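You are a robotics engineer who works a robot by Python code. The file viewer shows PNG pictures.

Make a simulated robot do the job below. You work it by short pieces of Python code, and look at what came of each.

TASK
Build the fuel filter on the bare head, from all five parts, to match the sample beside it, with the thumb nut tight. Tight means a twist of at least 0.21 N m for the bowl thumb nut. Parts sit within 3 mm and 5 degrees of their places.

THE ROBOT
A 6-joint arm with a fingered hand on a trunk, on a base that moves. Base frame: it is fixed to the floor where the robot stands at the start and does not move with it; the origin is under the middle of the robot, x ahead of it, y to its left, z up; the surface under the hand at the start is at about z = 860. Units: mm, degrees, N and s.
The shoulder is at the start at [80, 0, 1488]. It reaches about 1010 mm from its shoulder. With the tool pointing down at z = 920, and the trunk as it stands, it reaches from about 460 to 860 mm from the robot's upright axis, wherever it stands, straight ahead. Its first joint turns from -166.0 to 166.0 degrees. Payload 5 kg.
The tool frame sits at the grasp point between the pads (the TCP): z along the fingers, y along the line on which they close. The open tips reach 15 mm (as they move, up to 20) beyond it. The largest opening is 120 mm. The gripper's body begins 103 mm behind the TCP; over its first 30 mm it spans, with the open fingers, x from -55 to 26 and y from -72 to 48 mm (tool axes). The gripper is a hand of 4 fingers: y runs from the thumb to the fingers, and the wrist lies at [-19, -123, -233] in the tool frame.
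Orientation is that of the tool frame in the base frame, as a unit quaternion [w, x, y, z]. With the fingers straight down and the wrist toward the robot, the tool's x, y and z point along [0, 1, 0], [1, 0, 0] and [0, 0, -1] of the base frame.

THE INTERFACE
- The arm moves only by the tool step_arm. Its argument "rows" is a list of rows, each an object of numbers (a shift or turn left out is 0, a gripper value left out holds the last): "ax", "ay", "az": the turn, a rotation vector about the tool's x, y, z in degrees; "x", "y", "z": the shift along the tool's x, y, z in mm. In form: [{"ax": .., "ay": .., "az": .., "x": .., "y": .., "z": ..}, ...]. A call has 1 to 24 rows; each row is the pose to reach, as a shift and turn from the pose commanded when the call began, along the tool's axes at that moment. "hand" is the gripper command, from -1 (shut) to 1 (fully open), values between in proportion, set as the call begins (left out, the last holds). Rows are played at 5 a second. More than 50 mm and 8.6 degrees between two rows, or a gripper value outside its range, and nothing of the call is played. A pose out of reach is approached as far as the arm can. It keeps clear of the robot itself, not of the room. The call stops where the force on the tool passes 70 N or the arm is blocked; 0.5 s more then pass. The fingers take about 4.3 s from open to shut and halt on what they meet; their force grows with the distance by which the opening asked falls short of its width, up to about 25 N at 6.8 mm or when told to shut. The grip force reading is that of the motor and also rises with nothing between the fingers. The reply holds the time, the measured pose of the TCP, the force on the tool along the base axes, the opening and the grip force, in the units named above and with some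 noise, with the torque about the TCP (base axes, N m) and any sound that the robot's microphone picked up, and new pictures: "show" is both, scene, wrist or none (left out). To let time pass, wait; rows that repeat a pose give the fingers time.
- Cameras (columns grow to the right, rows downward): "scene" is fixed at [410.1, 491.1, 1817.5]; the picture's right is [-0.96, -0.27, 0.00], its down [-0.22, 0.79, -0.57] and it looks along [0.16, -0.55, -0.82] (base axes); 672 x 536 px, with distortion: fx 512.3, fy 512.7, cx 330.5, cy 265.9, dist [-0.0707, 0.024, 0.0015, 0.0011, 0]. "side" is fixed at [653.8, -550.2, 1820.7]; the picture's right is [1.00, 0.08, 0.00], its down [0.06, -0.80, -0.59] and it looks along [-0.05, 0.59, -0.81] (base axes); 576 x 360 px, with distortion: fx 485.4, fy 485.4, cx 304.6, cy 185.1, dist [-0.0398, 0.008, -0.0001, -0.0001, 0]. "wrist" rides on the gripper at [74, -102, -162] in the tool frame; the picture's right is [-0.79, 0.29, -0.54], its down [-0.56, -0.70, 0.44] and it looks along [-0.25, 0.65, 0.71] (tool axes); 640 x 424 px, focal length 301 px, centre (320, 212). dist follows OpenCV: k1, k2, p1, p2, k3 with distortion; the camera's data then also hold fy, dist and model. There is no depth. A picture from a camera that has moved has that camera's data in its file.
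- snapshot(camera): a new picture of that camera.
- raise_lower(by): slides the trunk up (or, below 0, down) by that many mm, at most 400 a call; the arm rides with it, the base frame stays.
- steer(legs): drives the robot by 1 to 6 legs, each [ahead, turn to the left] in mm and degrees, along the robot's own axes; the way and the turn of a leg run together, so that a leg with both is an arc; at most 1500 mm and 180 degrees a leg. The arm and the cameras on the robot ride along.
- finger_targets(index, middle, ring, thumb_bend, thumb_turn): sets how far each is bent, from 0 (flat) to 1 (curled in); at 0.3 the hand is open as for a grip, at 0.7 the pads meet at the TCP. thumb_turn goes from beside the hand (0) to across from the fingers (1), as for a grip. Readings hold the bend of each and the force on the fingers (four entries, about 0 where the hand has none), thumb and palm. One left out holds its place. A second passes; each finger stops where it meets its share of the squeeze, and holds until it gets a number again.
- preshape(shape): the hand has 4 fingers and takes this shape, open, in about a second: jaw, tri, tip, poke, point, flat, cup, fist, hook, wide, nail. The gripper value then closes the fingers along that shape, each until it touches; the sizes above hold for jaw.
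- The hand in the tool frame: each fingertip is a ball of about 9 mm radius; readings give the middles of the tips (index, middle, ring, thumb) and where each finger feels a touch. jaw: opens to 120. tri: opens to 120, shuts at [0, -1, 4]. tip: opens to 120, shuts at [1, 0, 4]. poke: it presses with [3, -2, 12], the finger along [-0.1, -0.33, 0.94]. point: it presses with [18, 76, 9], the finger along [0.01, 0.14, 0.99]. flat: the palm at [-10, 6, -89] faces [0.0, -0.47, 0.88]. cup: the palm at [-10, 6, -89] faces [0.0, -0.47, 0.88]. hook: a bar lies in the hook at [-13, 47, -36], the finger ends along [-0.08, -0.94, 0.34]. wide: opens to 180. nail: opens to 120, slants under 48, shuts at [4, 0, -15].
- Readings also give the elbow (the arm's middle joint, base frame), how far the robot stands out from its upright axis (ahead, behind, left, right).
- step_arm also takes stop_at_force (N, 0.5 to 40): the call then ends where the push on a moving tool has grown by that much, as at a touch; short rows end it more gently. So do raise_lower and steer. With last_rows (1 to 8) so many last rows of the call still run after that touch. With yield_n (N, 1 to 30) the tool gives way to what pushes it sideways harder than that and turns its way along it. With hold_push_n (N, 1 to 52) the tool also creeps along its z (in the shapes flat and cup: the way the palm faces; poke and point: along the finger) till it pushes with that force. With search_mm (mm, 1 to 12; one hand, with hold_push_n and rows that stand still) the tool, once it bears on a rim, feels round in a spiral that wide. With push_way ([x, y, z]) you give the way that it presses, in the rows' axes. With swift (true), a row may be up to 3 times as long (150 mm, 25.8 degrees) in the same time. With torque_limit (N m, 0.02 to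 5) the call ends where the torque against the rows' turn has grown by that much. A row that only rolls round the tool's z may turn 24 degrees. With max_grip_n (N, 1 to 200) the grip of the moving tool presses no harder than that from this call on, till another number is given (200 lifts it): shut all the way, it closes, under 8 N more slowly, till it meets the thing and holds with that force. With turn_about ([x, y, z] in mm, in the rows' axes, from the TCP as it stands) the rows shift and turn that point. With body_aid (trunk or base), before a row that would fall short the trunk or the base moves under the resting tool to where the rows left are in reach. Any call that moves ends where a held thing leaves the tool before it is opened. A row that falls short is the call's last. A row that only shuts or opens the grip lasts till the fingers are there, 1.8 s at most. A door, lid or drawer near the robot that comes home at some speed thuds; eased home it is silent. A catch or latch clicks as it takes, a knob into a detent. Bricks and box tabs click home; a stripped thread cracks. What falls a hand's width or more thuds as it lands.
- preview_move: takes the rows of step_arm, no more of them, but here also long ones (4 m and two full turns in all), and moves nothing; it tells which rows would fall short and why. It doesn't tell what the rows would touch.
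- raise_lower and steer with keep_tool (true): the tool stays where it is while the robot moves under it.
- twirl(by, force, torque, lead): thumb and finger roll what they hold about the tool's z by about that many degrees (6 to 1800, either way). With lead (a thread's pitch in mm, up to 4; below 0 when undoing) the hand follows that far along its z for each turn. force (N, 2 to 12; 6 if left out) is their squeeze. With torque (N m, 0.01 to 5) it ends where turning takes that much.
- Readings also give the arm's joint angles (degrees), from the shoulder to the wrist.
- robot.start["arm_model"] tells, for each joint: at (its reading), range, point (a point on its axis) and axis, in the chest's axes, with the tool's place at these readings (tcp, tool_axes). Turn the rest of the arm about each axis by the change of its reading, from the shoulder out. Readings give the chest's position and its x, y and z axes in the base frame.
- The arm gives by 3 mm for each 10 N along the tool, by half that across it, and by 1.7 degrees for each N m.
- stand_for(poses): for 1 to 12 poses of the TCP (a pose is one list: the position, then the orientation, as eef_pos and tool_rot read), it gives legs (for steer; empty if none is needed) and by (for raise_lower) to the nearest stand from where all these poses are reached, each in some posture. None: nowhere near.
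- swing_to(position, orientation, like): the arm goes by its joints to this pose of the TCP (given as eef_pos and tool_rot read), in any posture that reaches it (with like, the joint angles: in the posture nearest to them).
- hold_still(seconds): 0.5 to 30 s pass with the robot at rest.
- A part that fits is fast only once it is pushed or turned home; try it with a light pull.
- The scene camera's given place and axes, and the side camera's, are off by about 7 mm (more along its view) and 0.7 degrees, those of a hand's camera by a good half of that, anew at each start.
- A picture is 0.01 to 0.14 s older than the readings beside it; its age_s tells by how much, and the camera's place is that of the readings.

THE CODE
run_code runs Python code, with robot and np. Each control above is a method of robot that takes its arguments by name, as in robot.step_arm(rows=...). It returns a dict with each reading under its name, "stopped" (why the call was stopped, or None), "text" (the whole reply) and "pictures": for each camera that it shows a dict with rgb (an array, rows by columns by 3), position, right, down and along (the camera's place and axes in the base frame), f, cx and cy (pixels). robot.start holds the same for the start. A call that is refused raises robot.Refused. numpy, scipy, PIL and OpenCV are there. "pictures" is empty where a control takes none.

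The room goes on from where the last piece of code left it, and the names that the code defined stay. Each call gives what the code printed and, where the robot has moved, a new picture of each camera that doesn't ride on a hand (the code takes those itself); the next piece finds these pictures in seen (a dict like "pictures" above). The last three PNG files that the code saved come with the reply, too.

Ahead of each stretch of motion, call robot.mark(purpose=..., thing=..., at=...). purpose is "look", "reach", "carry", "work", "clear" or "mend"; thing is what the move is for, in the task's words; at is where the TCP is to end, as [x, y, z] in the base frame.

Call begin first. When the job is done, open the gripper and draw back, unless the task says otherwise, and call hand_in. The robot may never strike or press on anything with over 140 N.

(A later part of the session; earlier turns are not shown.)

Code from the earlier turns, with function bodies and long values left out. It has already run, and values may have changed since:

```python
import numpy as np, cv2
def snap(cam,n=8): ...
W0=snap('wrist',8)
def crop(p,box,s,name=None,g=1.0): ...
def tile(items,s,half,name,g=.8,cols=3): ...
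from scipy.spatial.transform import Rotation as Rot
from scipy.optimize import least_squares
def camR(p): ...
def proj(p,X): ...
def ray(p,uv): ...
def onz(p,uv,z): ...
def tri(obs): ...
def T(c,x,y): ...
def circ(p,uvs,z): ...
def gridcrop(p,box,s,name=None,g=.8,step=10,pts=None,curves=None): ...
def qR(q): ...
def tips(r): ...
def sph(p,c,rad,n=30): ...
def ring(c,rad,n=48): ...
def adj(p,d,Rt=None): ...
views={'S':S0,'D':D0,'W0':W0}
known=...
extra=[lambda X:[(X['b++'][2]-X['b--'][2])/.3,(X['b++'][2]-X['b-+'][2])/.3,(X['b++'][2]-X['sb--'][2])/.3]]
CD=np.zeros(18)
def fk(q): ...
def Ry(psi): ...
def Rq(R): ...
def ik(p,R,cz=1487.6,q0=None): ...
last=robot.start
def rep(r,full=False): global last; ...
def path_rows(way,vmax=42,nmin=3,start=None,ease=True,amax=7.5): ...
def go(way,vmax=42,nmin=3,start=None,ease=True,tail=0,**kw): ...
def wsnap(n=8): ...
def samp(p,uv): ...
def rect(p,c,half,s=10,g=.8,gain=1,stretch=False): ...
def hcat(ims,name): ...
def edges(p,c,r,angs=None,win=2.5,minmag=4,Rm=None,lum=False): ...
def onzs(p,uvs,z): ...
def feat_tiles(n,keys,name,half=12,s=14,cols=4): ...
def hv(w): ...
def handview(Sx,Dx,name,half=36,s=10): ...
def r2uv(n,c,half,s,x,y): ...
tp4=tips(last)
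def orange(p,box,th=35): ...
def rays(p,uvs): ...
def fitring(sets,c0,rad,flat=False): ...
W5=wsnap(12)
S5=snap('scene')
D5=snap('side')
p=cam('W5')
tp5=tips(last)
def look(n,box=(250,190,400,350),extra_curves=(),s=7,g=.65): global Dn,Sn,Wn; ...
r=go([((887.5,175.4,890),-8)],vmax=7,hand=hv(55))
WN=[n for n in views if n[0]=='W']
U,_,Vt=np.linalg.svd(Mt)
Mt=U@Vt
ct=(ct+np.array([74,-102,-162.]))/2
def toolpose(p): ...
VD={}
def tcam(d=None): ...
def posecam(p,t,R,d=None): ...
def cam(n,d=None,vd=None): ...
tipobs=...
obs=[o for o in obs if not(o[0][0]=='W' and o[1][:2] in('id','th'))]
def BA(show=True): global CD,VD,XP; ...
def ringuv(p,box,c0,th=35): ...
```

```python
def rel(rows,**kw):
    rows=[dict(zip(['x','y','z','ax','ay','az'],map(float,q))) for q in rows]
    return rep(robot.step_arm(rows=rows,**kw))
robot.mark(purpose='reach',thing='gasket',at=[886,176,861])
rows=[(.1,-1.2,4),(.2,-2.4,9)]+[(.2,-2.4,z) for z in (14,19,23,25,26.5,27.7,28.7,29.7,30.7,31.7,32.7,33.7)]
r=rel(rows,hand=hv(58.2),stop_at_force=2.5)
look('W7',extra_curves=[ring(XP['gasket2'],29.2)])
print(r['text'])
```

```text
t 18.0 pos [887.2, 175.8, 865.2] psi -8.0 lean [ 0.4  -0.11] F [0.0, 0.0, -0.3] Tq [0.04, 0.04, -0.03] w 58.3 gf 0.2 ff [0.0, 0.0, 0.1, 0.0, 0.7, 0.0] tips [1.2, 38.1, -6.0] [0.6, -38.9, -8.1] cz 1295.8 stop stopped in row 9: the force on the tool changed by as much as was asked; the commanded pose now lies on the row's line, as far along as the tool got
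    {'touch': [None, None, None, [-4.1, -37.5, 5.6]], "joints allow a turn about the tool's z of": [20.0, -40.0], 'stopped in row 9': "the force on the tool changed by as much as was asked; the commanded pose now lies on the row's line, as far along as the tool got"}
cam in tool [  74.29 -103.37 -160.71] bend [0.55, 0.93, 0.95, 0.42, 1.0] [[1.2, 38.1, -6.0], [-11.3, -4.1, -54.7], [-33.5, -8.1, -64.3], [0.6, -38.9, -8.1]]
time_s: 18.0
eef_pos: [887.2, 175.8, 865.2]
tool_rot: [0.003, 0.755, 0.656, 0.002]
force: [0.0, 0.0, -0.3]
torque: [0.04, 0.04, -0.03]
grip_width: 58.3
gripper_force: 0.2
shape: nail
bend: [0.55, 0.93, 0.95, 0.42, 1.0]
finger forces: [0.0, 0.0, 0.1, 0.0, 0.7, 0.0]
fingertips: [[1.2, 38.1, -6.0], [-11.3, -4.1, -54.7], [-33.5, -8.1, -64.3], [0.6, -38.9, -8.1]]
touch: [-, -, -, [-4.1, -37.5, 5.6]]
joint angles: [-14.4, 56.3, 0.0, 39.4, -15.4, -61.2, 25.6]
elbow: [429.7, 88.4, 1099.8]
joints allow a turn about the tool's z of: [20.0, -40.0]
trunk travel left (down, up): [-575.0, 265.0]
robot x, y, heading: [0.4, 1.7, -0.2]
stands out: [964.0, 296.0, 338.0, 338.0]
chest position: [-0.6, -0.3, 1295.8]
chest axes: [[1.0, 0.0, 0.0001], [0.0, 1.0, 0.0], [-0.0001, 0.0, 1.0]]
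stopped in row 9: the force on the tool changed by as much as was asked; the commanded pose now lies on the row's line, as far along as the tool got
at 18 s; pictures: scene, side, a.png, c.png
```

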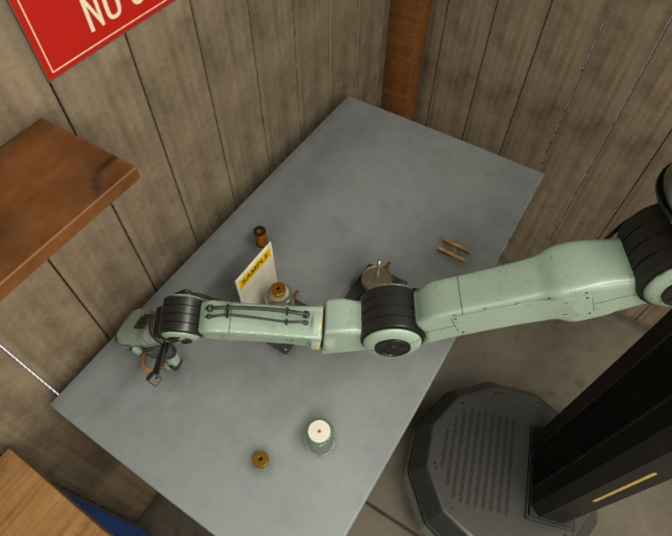

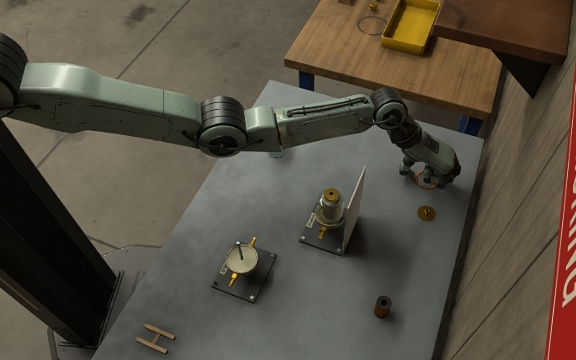

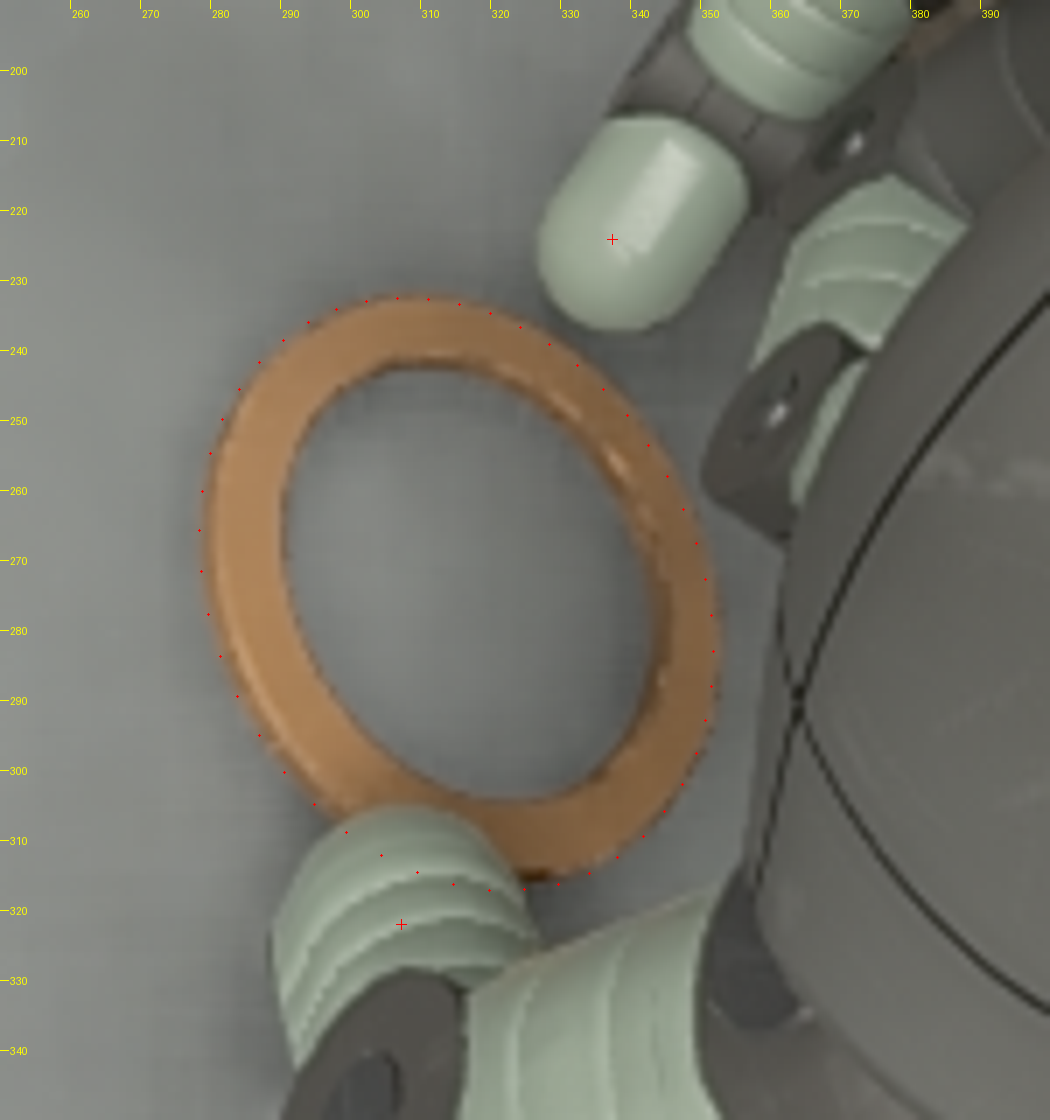

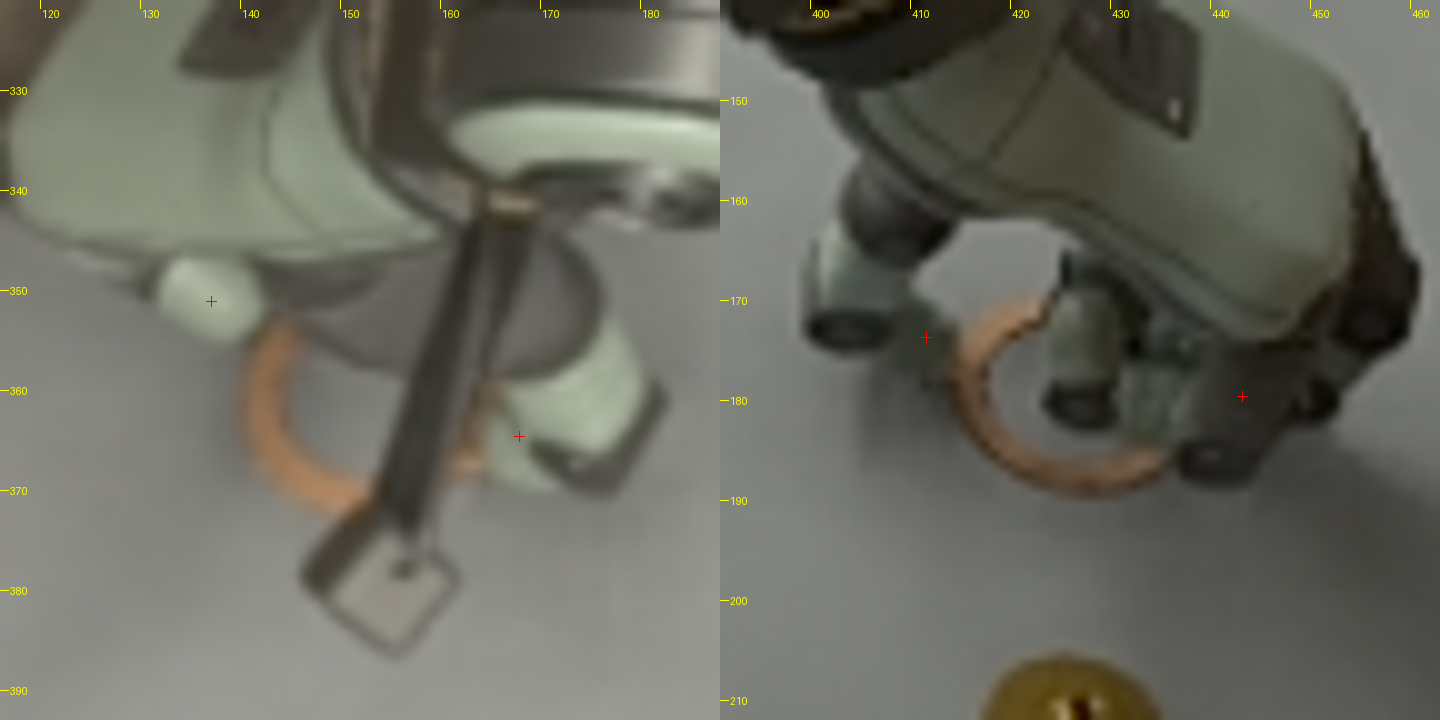

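```python
r=rel([(0,0,1),(0,0,3),(0,0,5),(0,0,6),(0,0,6),(0,0,6)],hand=hv(51),hold_push_n=3)
look('W8',extra_curves=[ring(XP['gasket2'],29.2)])
```

```text
t 19.7 pos [886.4, 177.0, 859.0] psi -8.0 lean [ 0.64 -0.21] F [-1.2, 1.2, 2.0] Tq [0.0, -0.04, 0.0] w 51.7 gf 4.8 ff [3.3, 0.0, 0.1, 0.0, 3.4, 0.1] tips [2.5, 32.8, -10.9] [2.3, -33.7, -13.0] cz 1295.8 stop None
    {'mean force': [-0.29, 0.23, 2.31], 'touch': [[0.7, 29.3, -3.8], None, None, [2.1, -28.0, -3.5]], "joints allow a turn about the tool's z of": [20.0, -40.0]}
cam in tool [  71.86 -100.04 -160.91] bend [0.61, 0.97, 0.99, 0.42, 1.0] [[2.5, 32.8, -10.9], [-11.1, -4.5, -64.4], [-32.9, -6.9, -72.1], [2.3, -33.7, -13.0]]
at 20 s; pictures: scene, side, a.png, c.png
```

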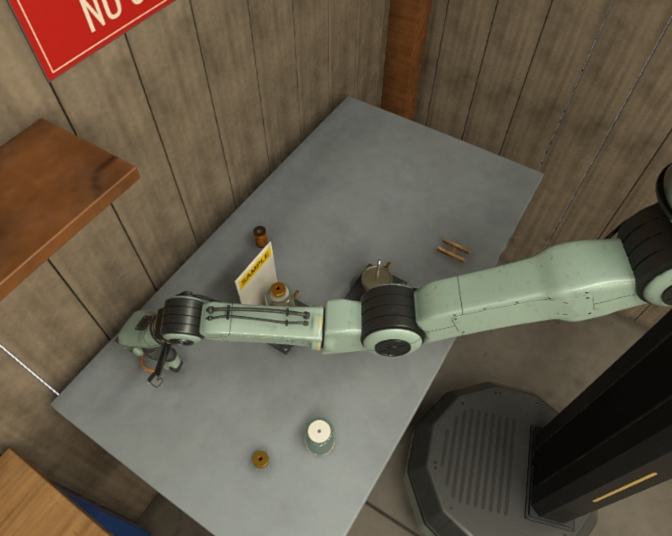

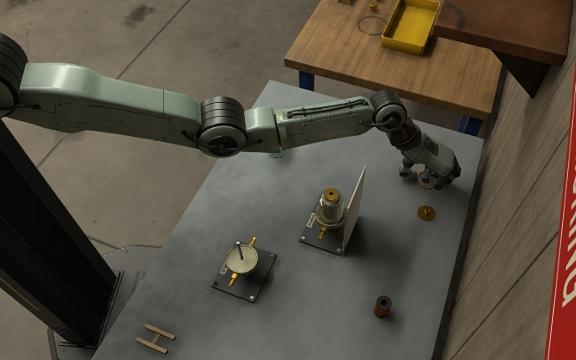

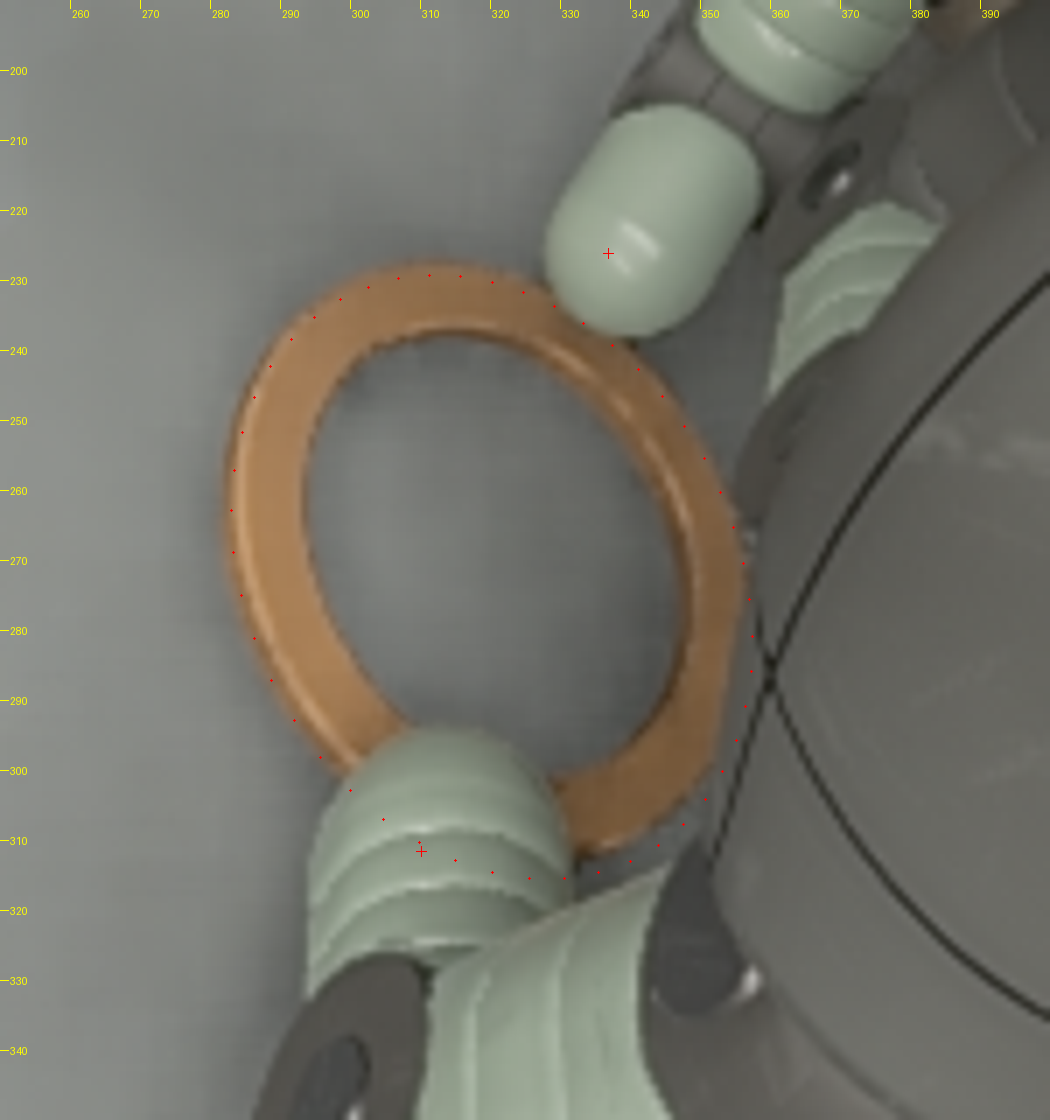

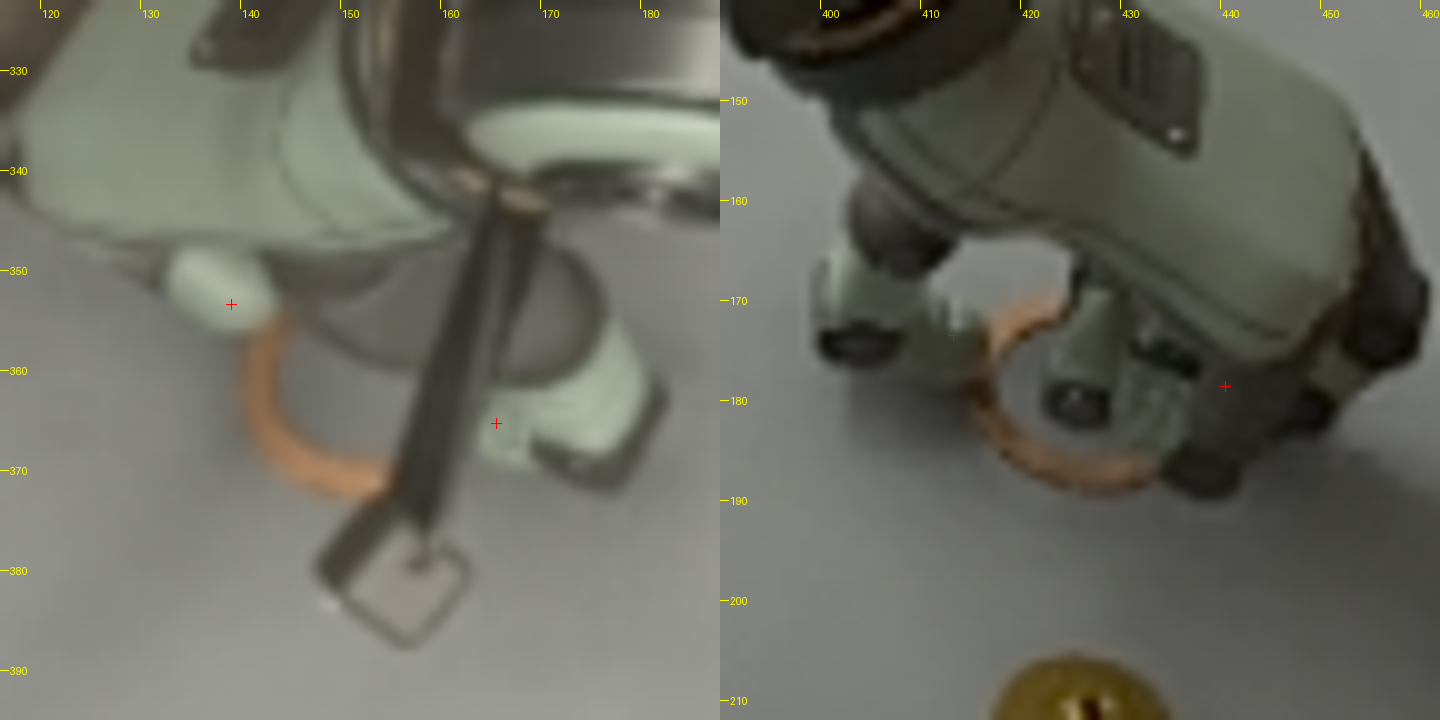

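```python
r=rel([(0,0,0)],hand=-1,max_grip_n=5,hold_push_n=3)
robot.mark(purpose='carry',thing='gasket',at=[483,-105,921])
r=rel([(0,0,-4),(0,0,-12),(0,0,-20),(0,0,-28)])
look('W9',extra_curves=[ring(XP['gasket2'],29.2)])
```

```text
t 20.1 pos [886.4, 176.9, 859.0] psi -8.0 lean [ 0.64 -0.21] F [-0.1, 0.6, 2.2] Tq [-0.03, -0.07, 0.02] w 51.7 gf 4.5 ff [3.3, 0.0, 0.0, 0.1, 3.4, 0.1] tips [2.5, 32.8, -10.9] [2.3, -33.7, -13.0] cz 1295.8 stop None
    {'touch': [[0.9, 29.8, -4.3], None, None, [1.5, -28.0, -3.7]], "joints allow a turn about the tool's z of": [20.0, -40.0]}
t 21.3 pos [886.8, 174.4, 884.8] psi -8.0 lean [ 0.55 -0.28] F [-0.1, -0.1, 0.1] Tq [0.02, 0.01, 0.03] w 51.7 gf 4.8 ff [2.4, 0.1, 0.0, 0.0, 2.3, 0.0] tips [1.8, 33.6, -10.8] [2.3, -33.7, -13.0] cz 1295.8 stop None
    {'touch': [[-0.2, 29.2, -3.2], None, None, [2.2, -27.8, -3.6]], "joints allow a turn about the tool's z of": [20.0, -50.0]}
cam in tool [  74.92 -102.52 -162.32] bend [0.61, 0.99, 1.0, 0.42, 1.0] [[1.8, 33.6, -10.8], [-11.1, -2.9, -67.1], [-33.2, -6.5, -75.8], [2.3, -33.7, -13.0]]
at 21 s; pictures: scene, side, a.png, c.png
```

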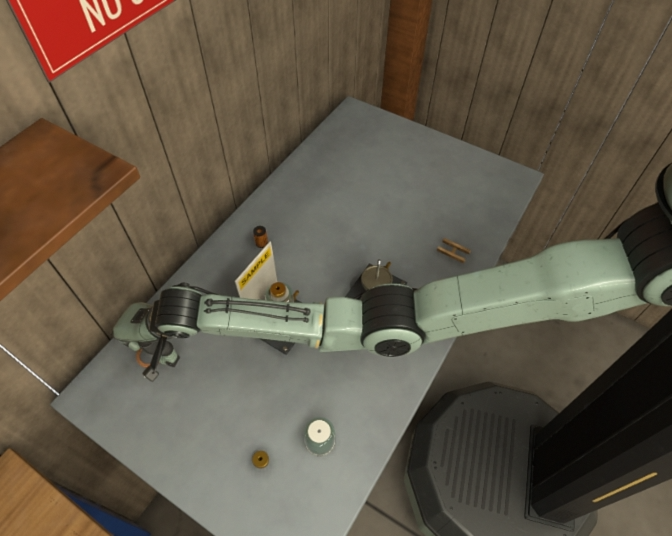

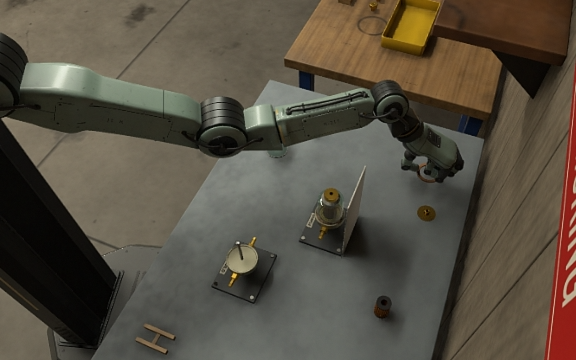

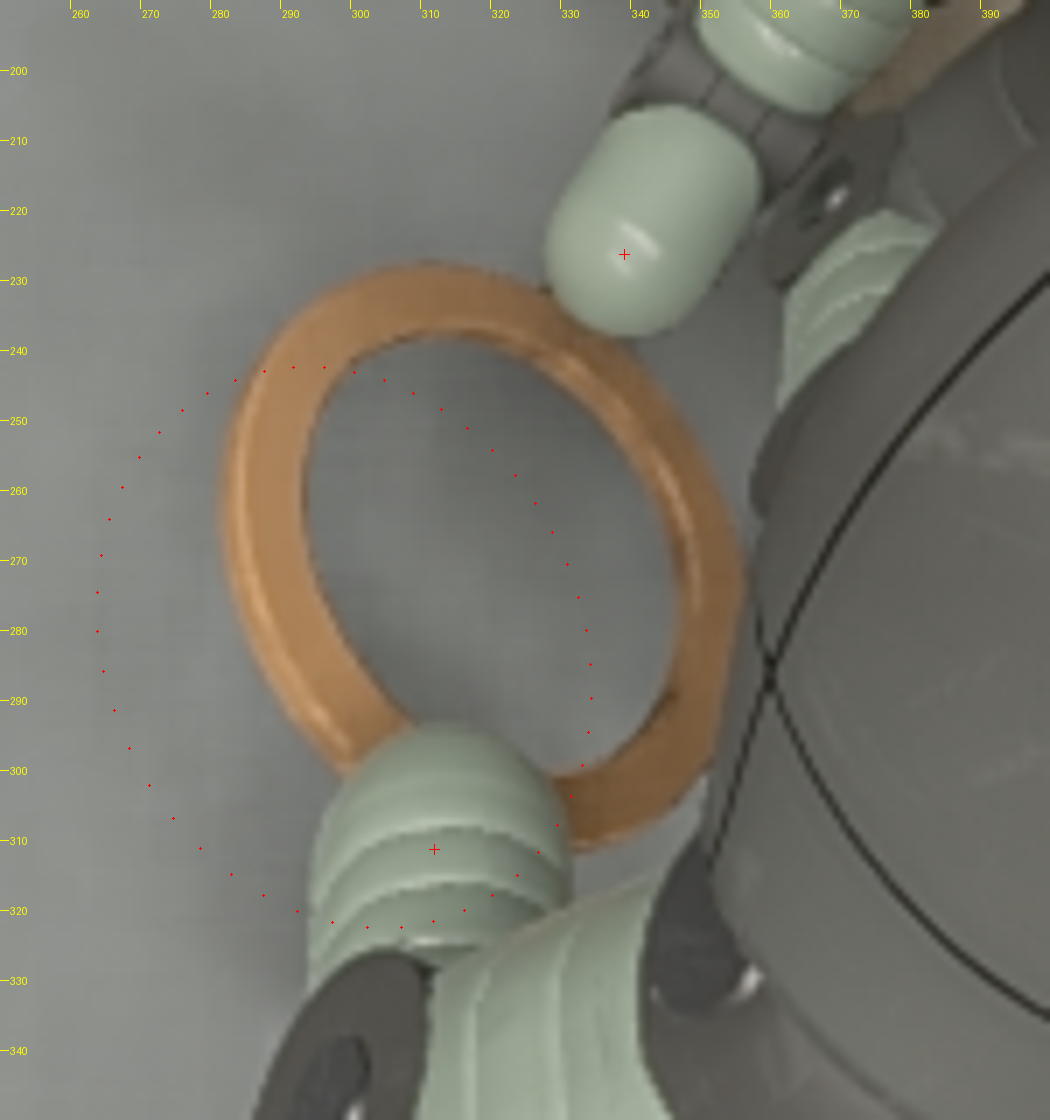

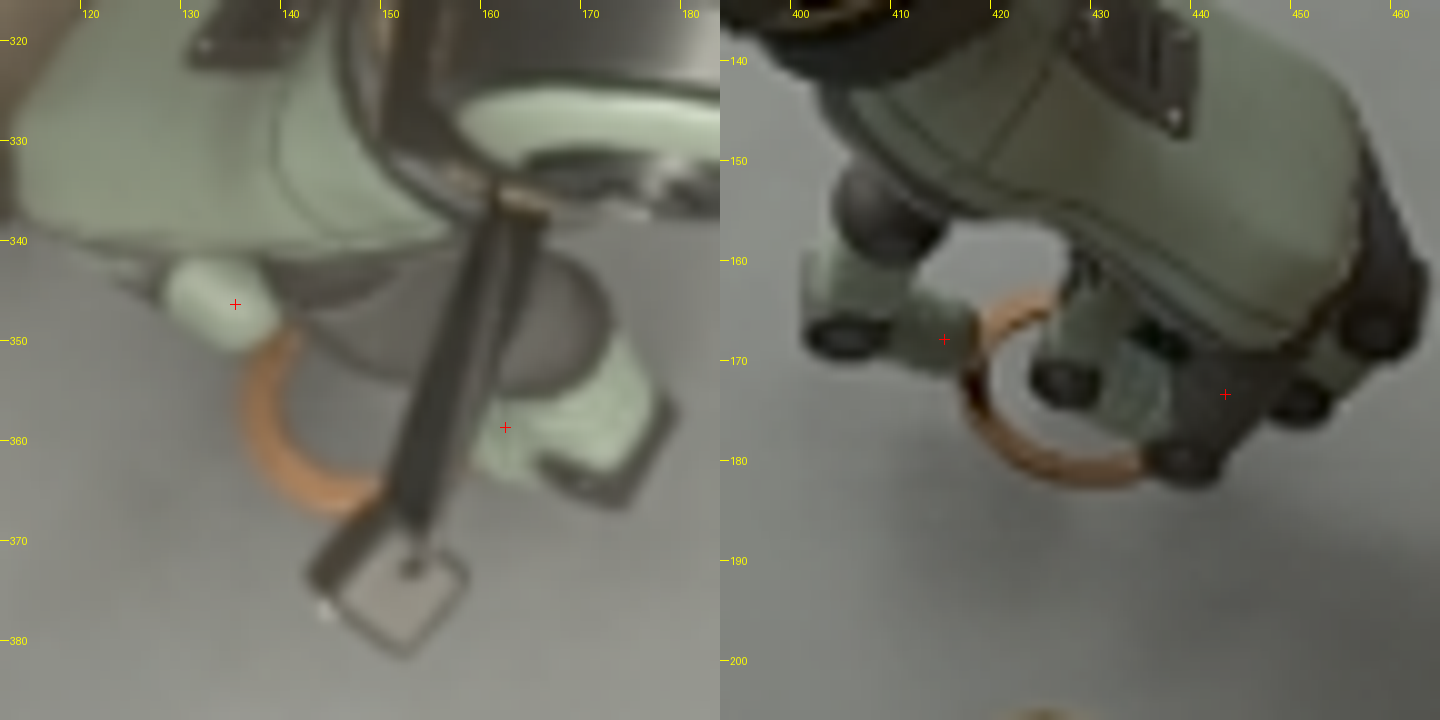

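```python
known['tc++']=(np.array([0,0,859.9]),np.array([1e6,1e6,.5]))
def RyT(psi,ay=0,ax=0): return Ry(psi)@Rot.from_rotvec([ax,ay,0],degrees=True).as_matrix()
def tview(p):
    q=dict(p); q.update(tcam()); return q
print('gasket in tool',fitring([(tview(Wn),orange(Wn,(270,215,358,320),30),1)],[1,0,-3],25.75))
Q=onzs(tview(Wn),orange(Wn,(270,215,358,320),30),-3.5)[:,:2]; print(least_squares(lambda a:np.linalg.norm(Q-a[:2],axis=1)-a[2],[0,0,25]).x)
r=rep(robot.raise_lower(by=100))
way=[((710,190,1025),-12),((545,85,1030),RyT(-14,2)),((483,-106.5,1015),RyT(-15,4))]
pv=robot.preview_move(rows=path_rows(way,36)[0])['text']; print(pv)
if pv.startswith('every row'):
    r=go(way,36)
    look('W10',box=(200,200,380,360),extra_curves=[ring(XP['studbase']+[0,0,3],33)])
    gridcrop(Wn,(0,0,640,424),2,'b.png',step=50)
```

```text
gasket in tool (array([ 0.76,  0.78, -3.38]), array([-0.11, -1.58]), np.float64(2.429518486866435))
[ 0.87  0.6  25.27]
t 23.0 pos [887.4, 175.1, 984.5] psi -8.0 lean [ 0.47 -0.2 ] F [0.5, 0.4, 0.6] Tq [-0.02, 0.01, 0.0] w 51.7 gf 4.9 ff [2.4, 0.0, 0.0, 0.0, 2.4, 0.1] tips [1.8, 33.6, -10.8] [2.3, -33.7, -13.0] cz 1395.8 stop None
    {'touch': [[-0.6, 28.7, -3.3], None, None, [1.9, -27.3, -4.3]]}
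every row is in reach
fingertips at the last pose, as now bent (base frame): [[516.0, -115.0, 1027.0], [476.0, -122.0, 1082.0], [467.0, -143.0, 1089.0], [450.0, -98.0, 1029.0]]
t 27.3 pos [484.2, -107.8, 1015.8] psi -14.6 lean [0.93 4.04] F [-0.3, 0.3, 0.2] Tq [0.0, 0.03, -0.01] w 51.3 gf 5.2 ff [3.0, 0.1, 0.0, 0.0, 3.0, 0.1] tips [2.4, 33.1, -11.9] [2.4, -34.3, -12.4] cz 1395.9 stop None
    {'touch': [[0.0, 29.3, -2.8], None, None, [2.9, -30.1, -3.0]], "joints allow a turn about the tool's z of": [30.0, -40.0]}
cam in tool [  74.09 -102.78 -162.24] bend [0.62, 1.0, 1.0, 0.42, 1.0] [[2.4, 33.1, -11.9], [-11.6, -3.6, -68.4], [-33.2, -6.5, -75.8], [2.4, -34.3, -12.4]]
at 27 s; pictures: scene, side, a.png, c.png, b.png
```

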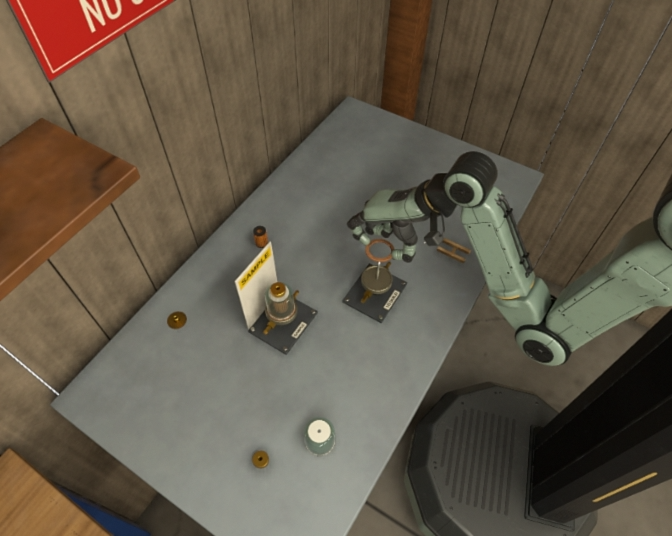

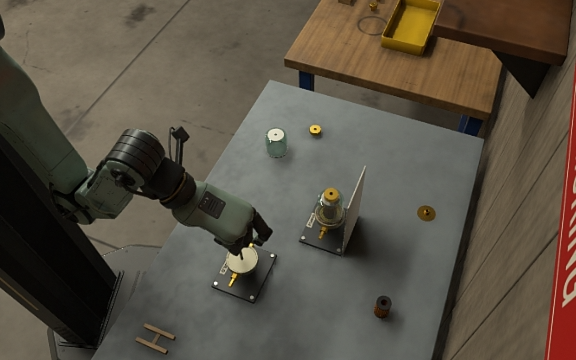

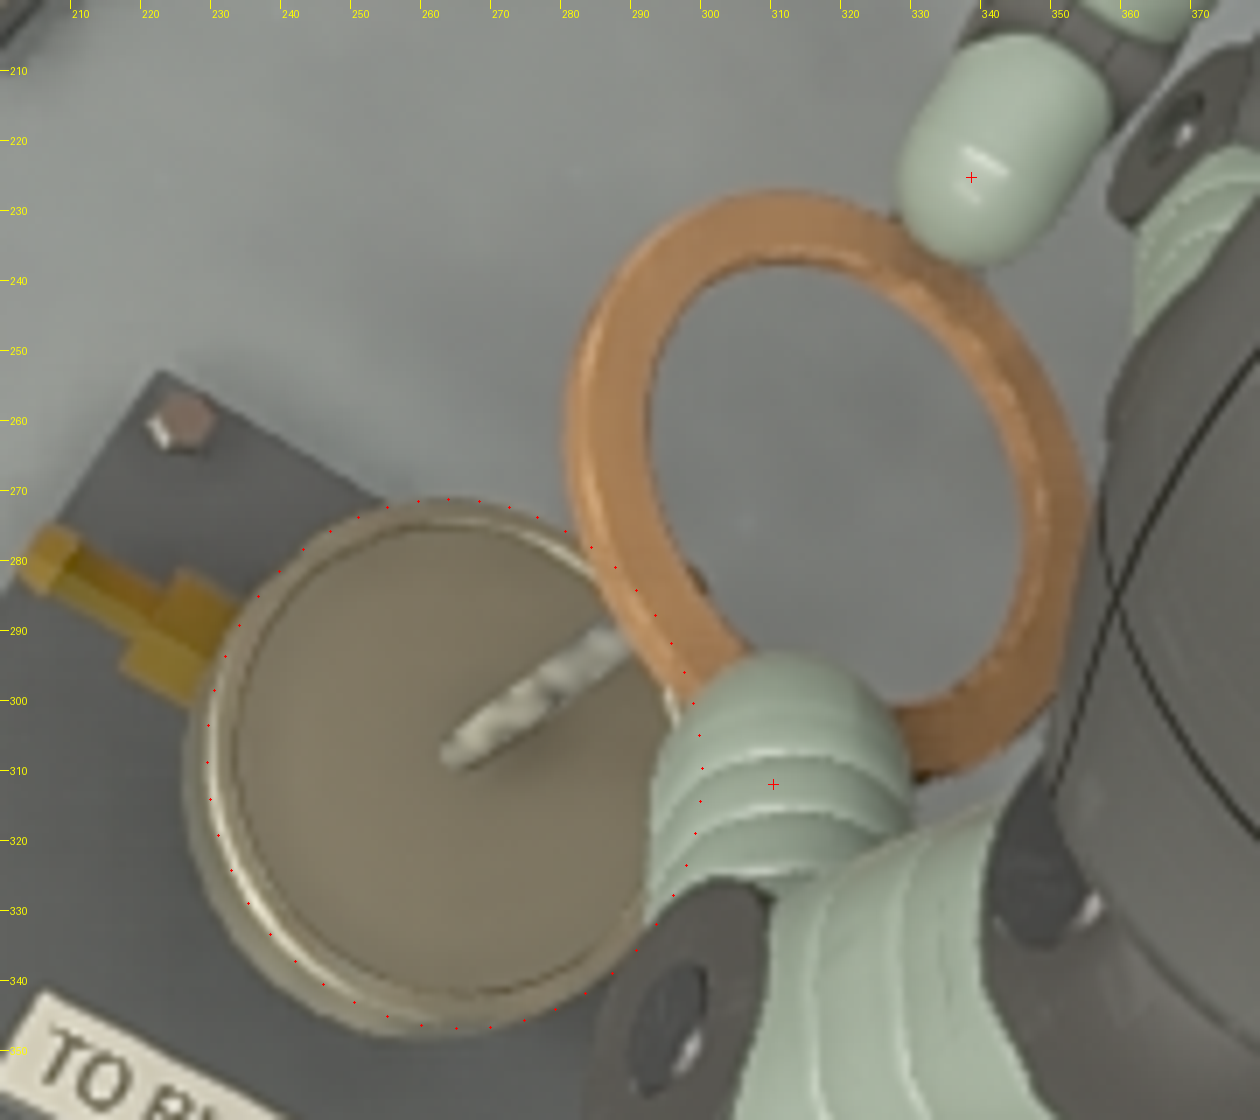

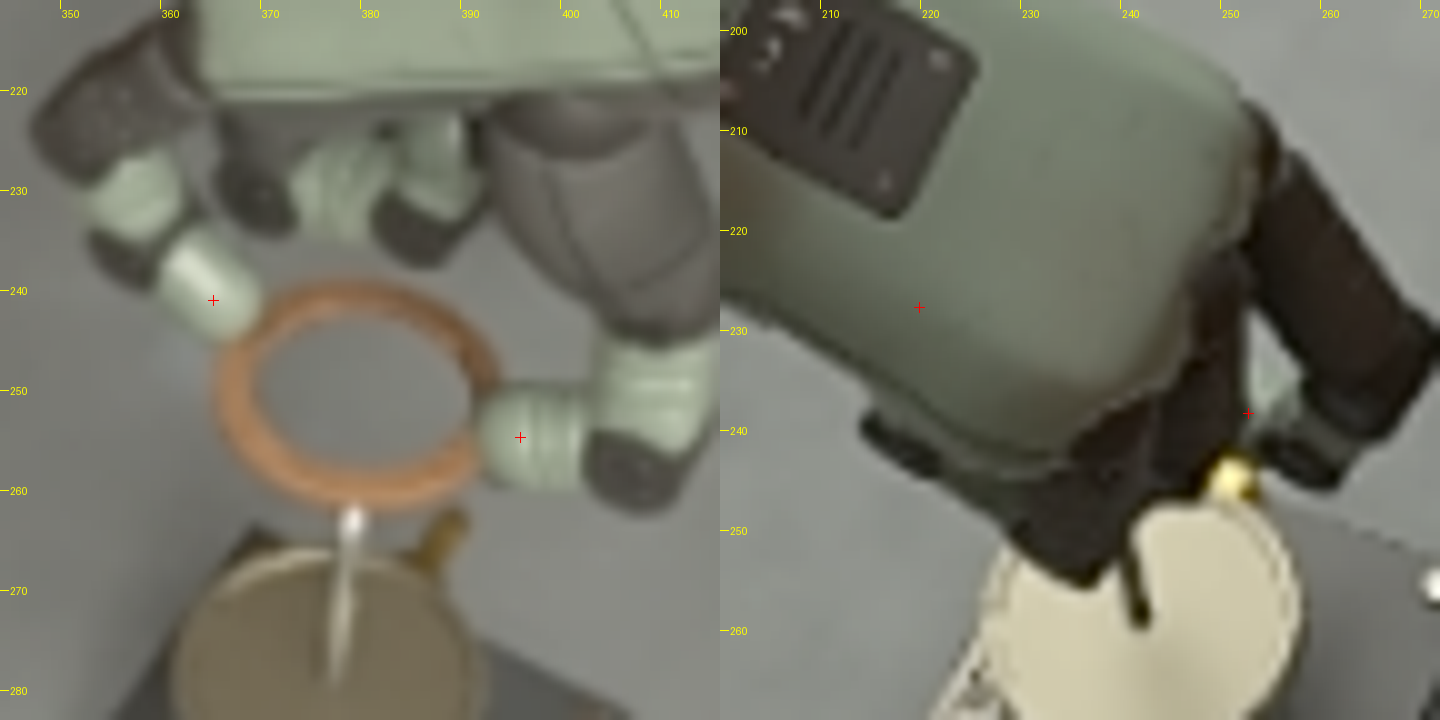

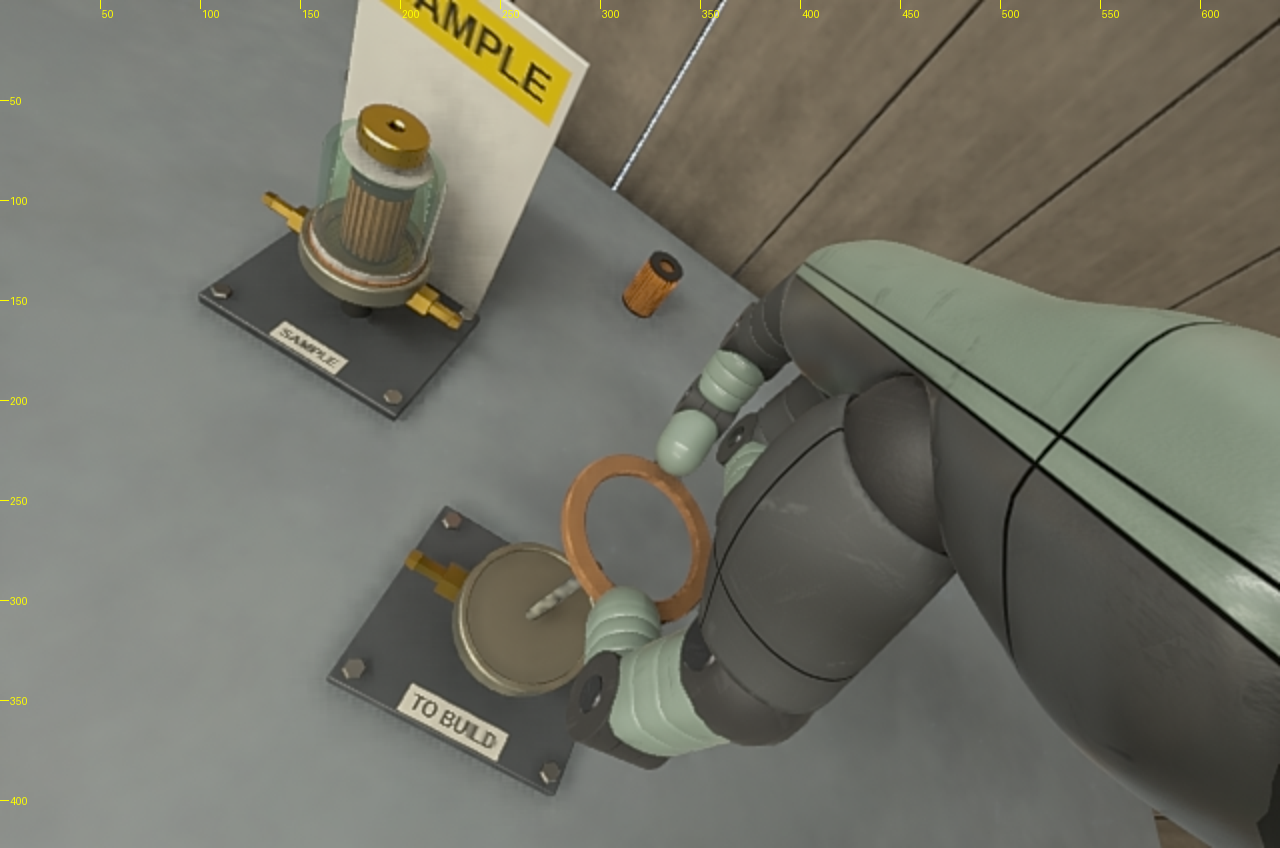

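```python
W10=Wn
hcat([gridcrop(W10,(140,45,235,165),9,None,.6),gridcrop(W10,(300,115,350,170),12,None,.6)],'a.png')
feat_tiles('W10',['signR','sb--','b++','b-+','b--','eltop','samplenut','studbase'],'b.png')
hc=XP['studbase']+[0,0,2]
hcat([rect(cam('W10'),hc,36),rect(cam('D'),hc,36)],'c.png')
print('gasket in tool',fitring([(tview(Wn),orange(Wn,(275,215,358,315),45),1)],[1,0,-3],25.4))
t,R=cam('W10')['T']; x,_,_=fitring([(cam('W10'),orange(Wn,(275,215,358,315),45),1),(cam(Sn),orange(Sn,(362,236,396,262),40),2)],[484,-107,1019],25.4); print(x,_,R.T@(x-t),t)
```

```text
signR [294.76  32.85] (np.int64(283), np.int64(21))
sb-- [195.79 198.77] (np.int64(184), np.int64(187))
b++ [225.39 260.52] (np.int64(213), np.int64(249))
b-+ [176.8  334.31] (np.int64(165), np.int64(322))
b-- [274.56 385.65] (np.int64(263), np.int64(374))
eltop [333.41 132.93] (np.int64(321), np.int64(121))
samplenut [198.04  62.65] (np.int64(186), np.int64(51))
studbase [265.76 307.73] (np.int64(254), np.int64(296))
gasket in tool (array([ 2.31, -0.86, -5.27]), array([ 0.84, -0.79]), np.float64(2.2261092253225554))
[ 484.16 -105.91 1020.4 ] 2.6817650333134333 [ 2.04 -0.23 -4.35] [ 483.94 -107.64 1015.92]
at 27 s; pictures: a.png, b.png, c.png
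```

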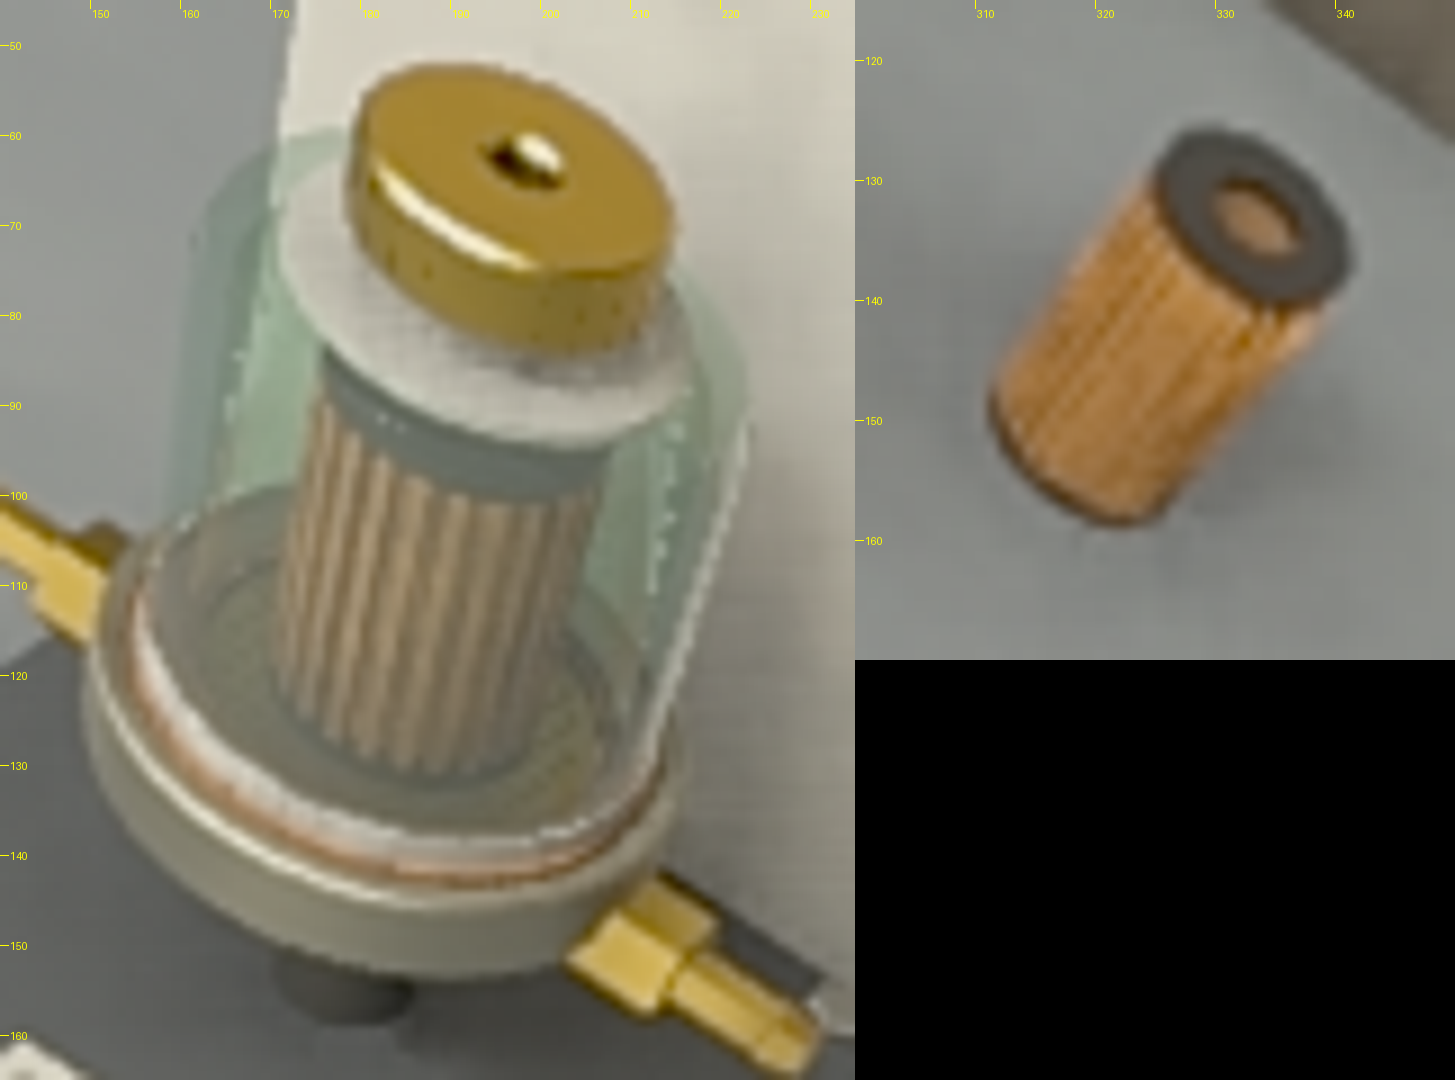

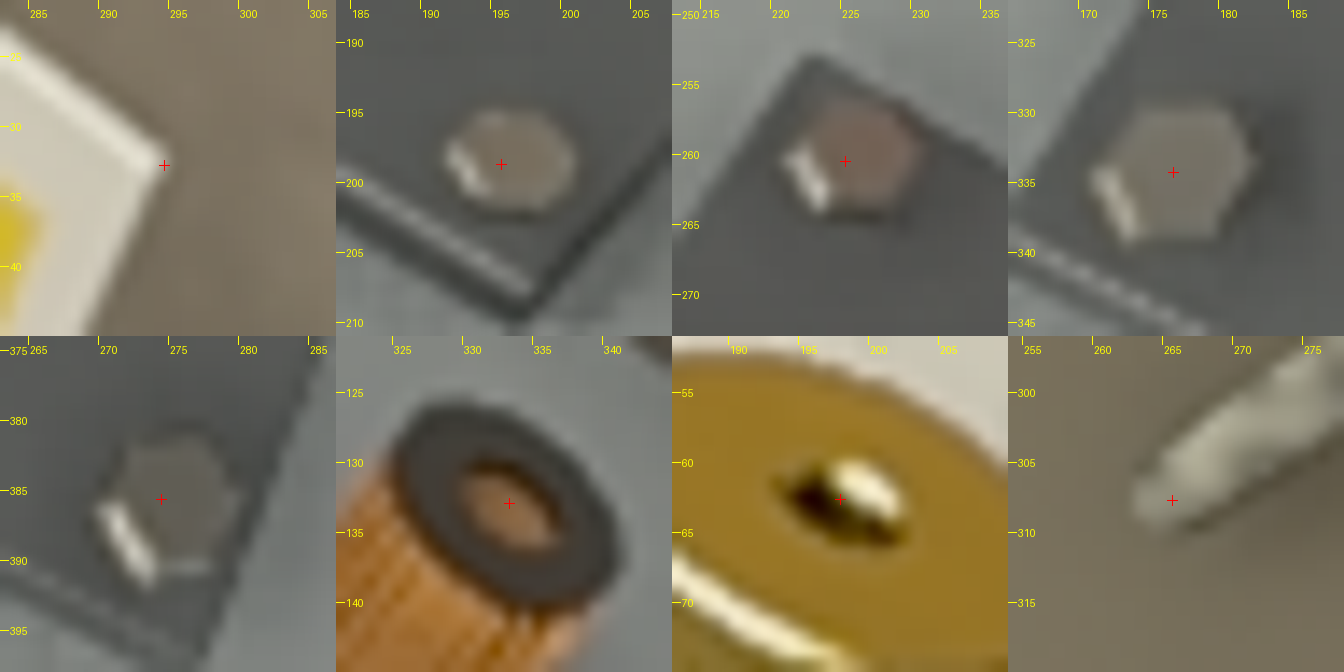

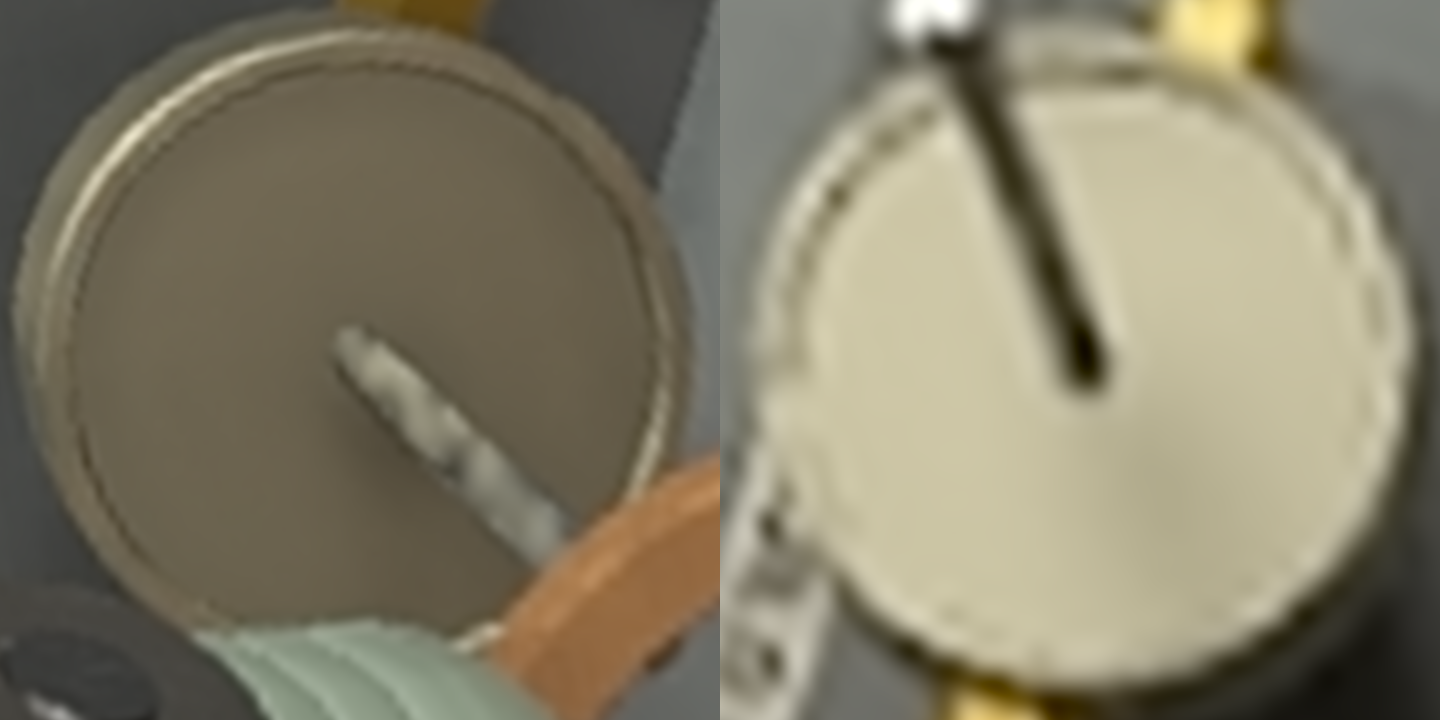

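```python
obs+=[('W10','signR',(294.4,32.4),.6),('W10','sb--',(196.7,198.4),.5),('W10','b++',(226,260.1),.5),('W10','b-+',(177,334.1),.5),('W10','b--',(275.1,386.1),.5),('W10','eltop',(333.4,133.1),.3),('W10','samplenut',(198.1,62.9),.3),('W10','studbase',r2uv('W10',hc,36,10,362,356),.3)]
BA(['studbase','eltop','screen','hubtop','samplenut','bowltop','nuttop'])
t,R=cam('W10')['T']; gt=np.array([1.4,.1,-3.6])
tgt=np.array([*XP['studbase'][:2],XP['studbase'][2]+9])
d=R.T@(tgt-(t+R@gt)); print(d)
rows=[d*f for f in (.06,.18,.33,.48,.6,.7,.8,.88,.95,1)]
r=rel(rows,stop_at_force=3)
look('W11',box=(260,205,380,335),s=9)
```

```text
[[ 0.71  9.01 13.85 -0.01 -0.25  0.01]
 [ 2.08  1.02 -1.67 -0.57  0.24  0.44]
 [-1.08 -2.05 -0.4  -0.02  0.17  0.32]] sd [0.69 0.77 0.95 0.15 0.11 0.1 ]
bowltop [509.9  239.35 919.43] [0.98 1.09 1.83]
eltop [ 774.77 -170.28  907.13] [0.93 0.77 0.92]
hubtop [880.71  77.38 871.9 ] [0.94 0.92 1.28]
nuttop [603.21 304.82 876.14] [1.04 1.09 1.92]
samplenut [656.25  19.53 998.07] [0.77 0.65 0.97]
screen [881.17  77.26 860.65] [0.84 0.81 0.72]
studbase [ 483.14 -105.26  920.57] [0.85 0.87 1.46]
rms 0.48020828277042676 []
[-5.57 -1.06 89.86]
t 31.3 pos [481.4, -106.5, 926.5] psi -14.7 lean [0.91 3.89] F [0.3, 0.1, 0.2] Tq [0.01, -0.01, 0.03] w 51.3 gf 5.2 ff [3.0, 0.1, 0.0, 0.0, 3.0, 0.1] tips [2.4, 33.1, -11.9] [2.4, -34.3, -12.4] cz 1395.9 stop None
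    {'touch': [[-0.4, 29.1, -3.5], None, None, [3.3, -29.2, -3.6]], "joints allow a turn about the tool's z of": [60.0, -70.0]}
cam in tool [  74.92 -101.56 -161.99] bend [0.62, 1.0, 1.0, 0.42, 1.0] [[2.4, 33.1, -11.9], [-11.6, -3.6, -68.4], [-33.2, -6.5, -75.8], [2.4, -34.3, -12.4]]
at 31 s; pictures: scene, side, a.png, c.png
```

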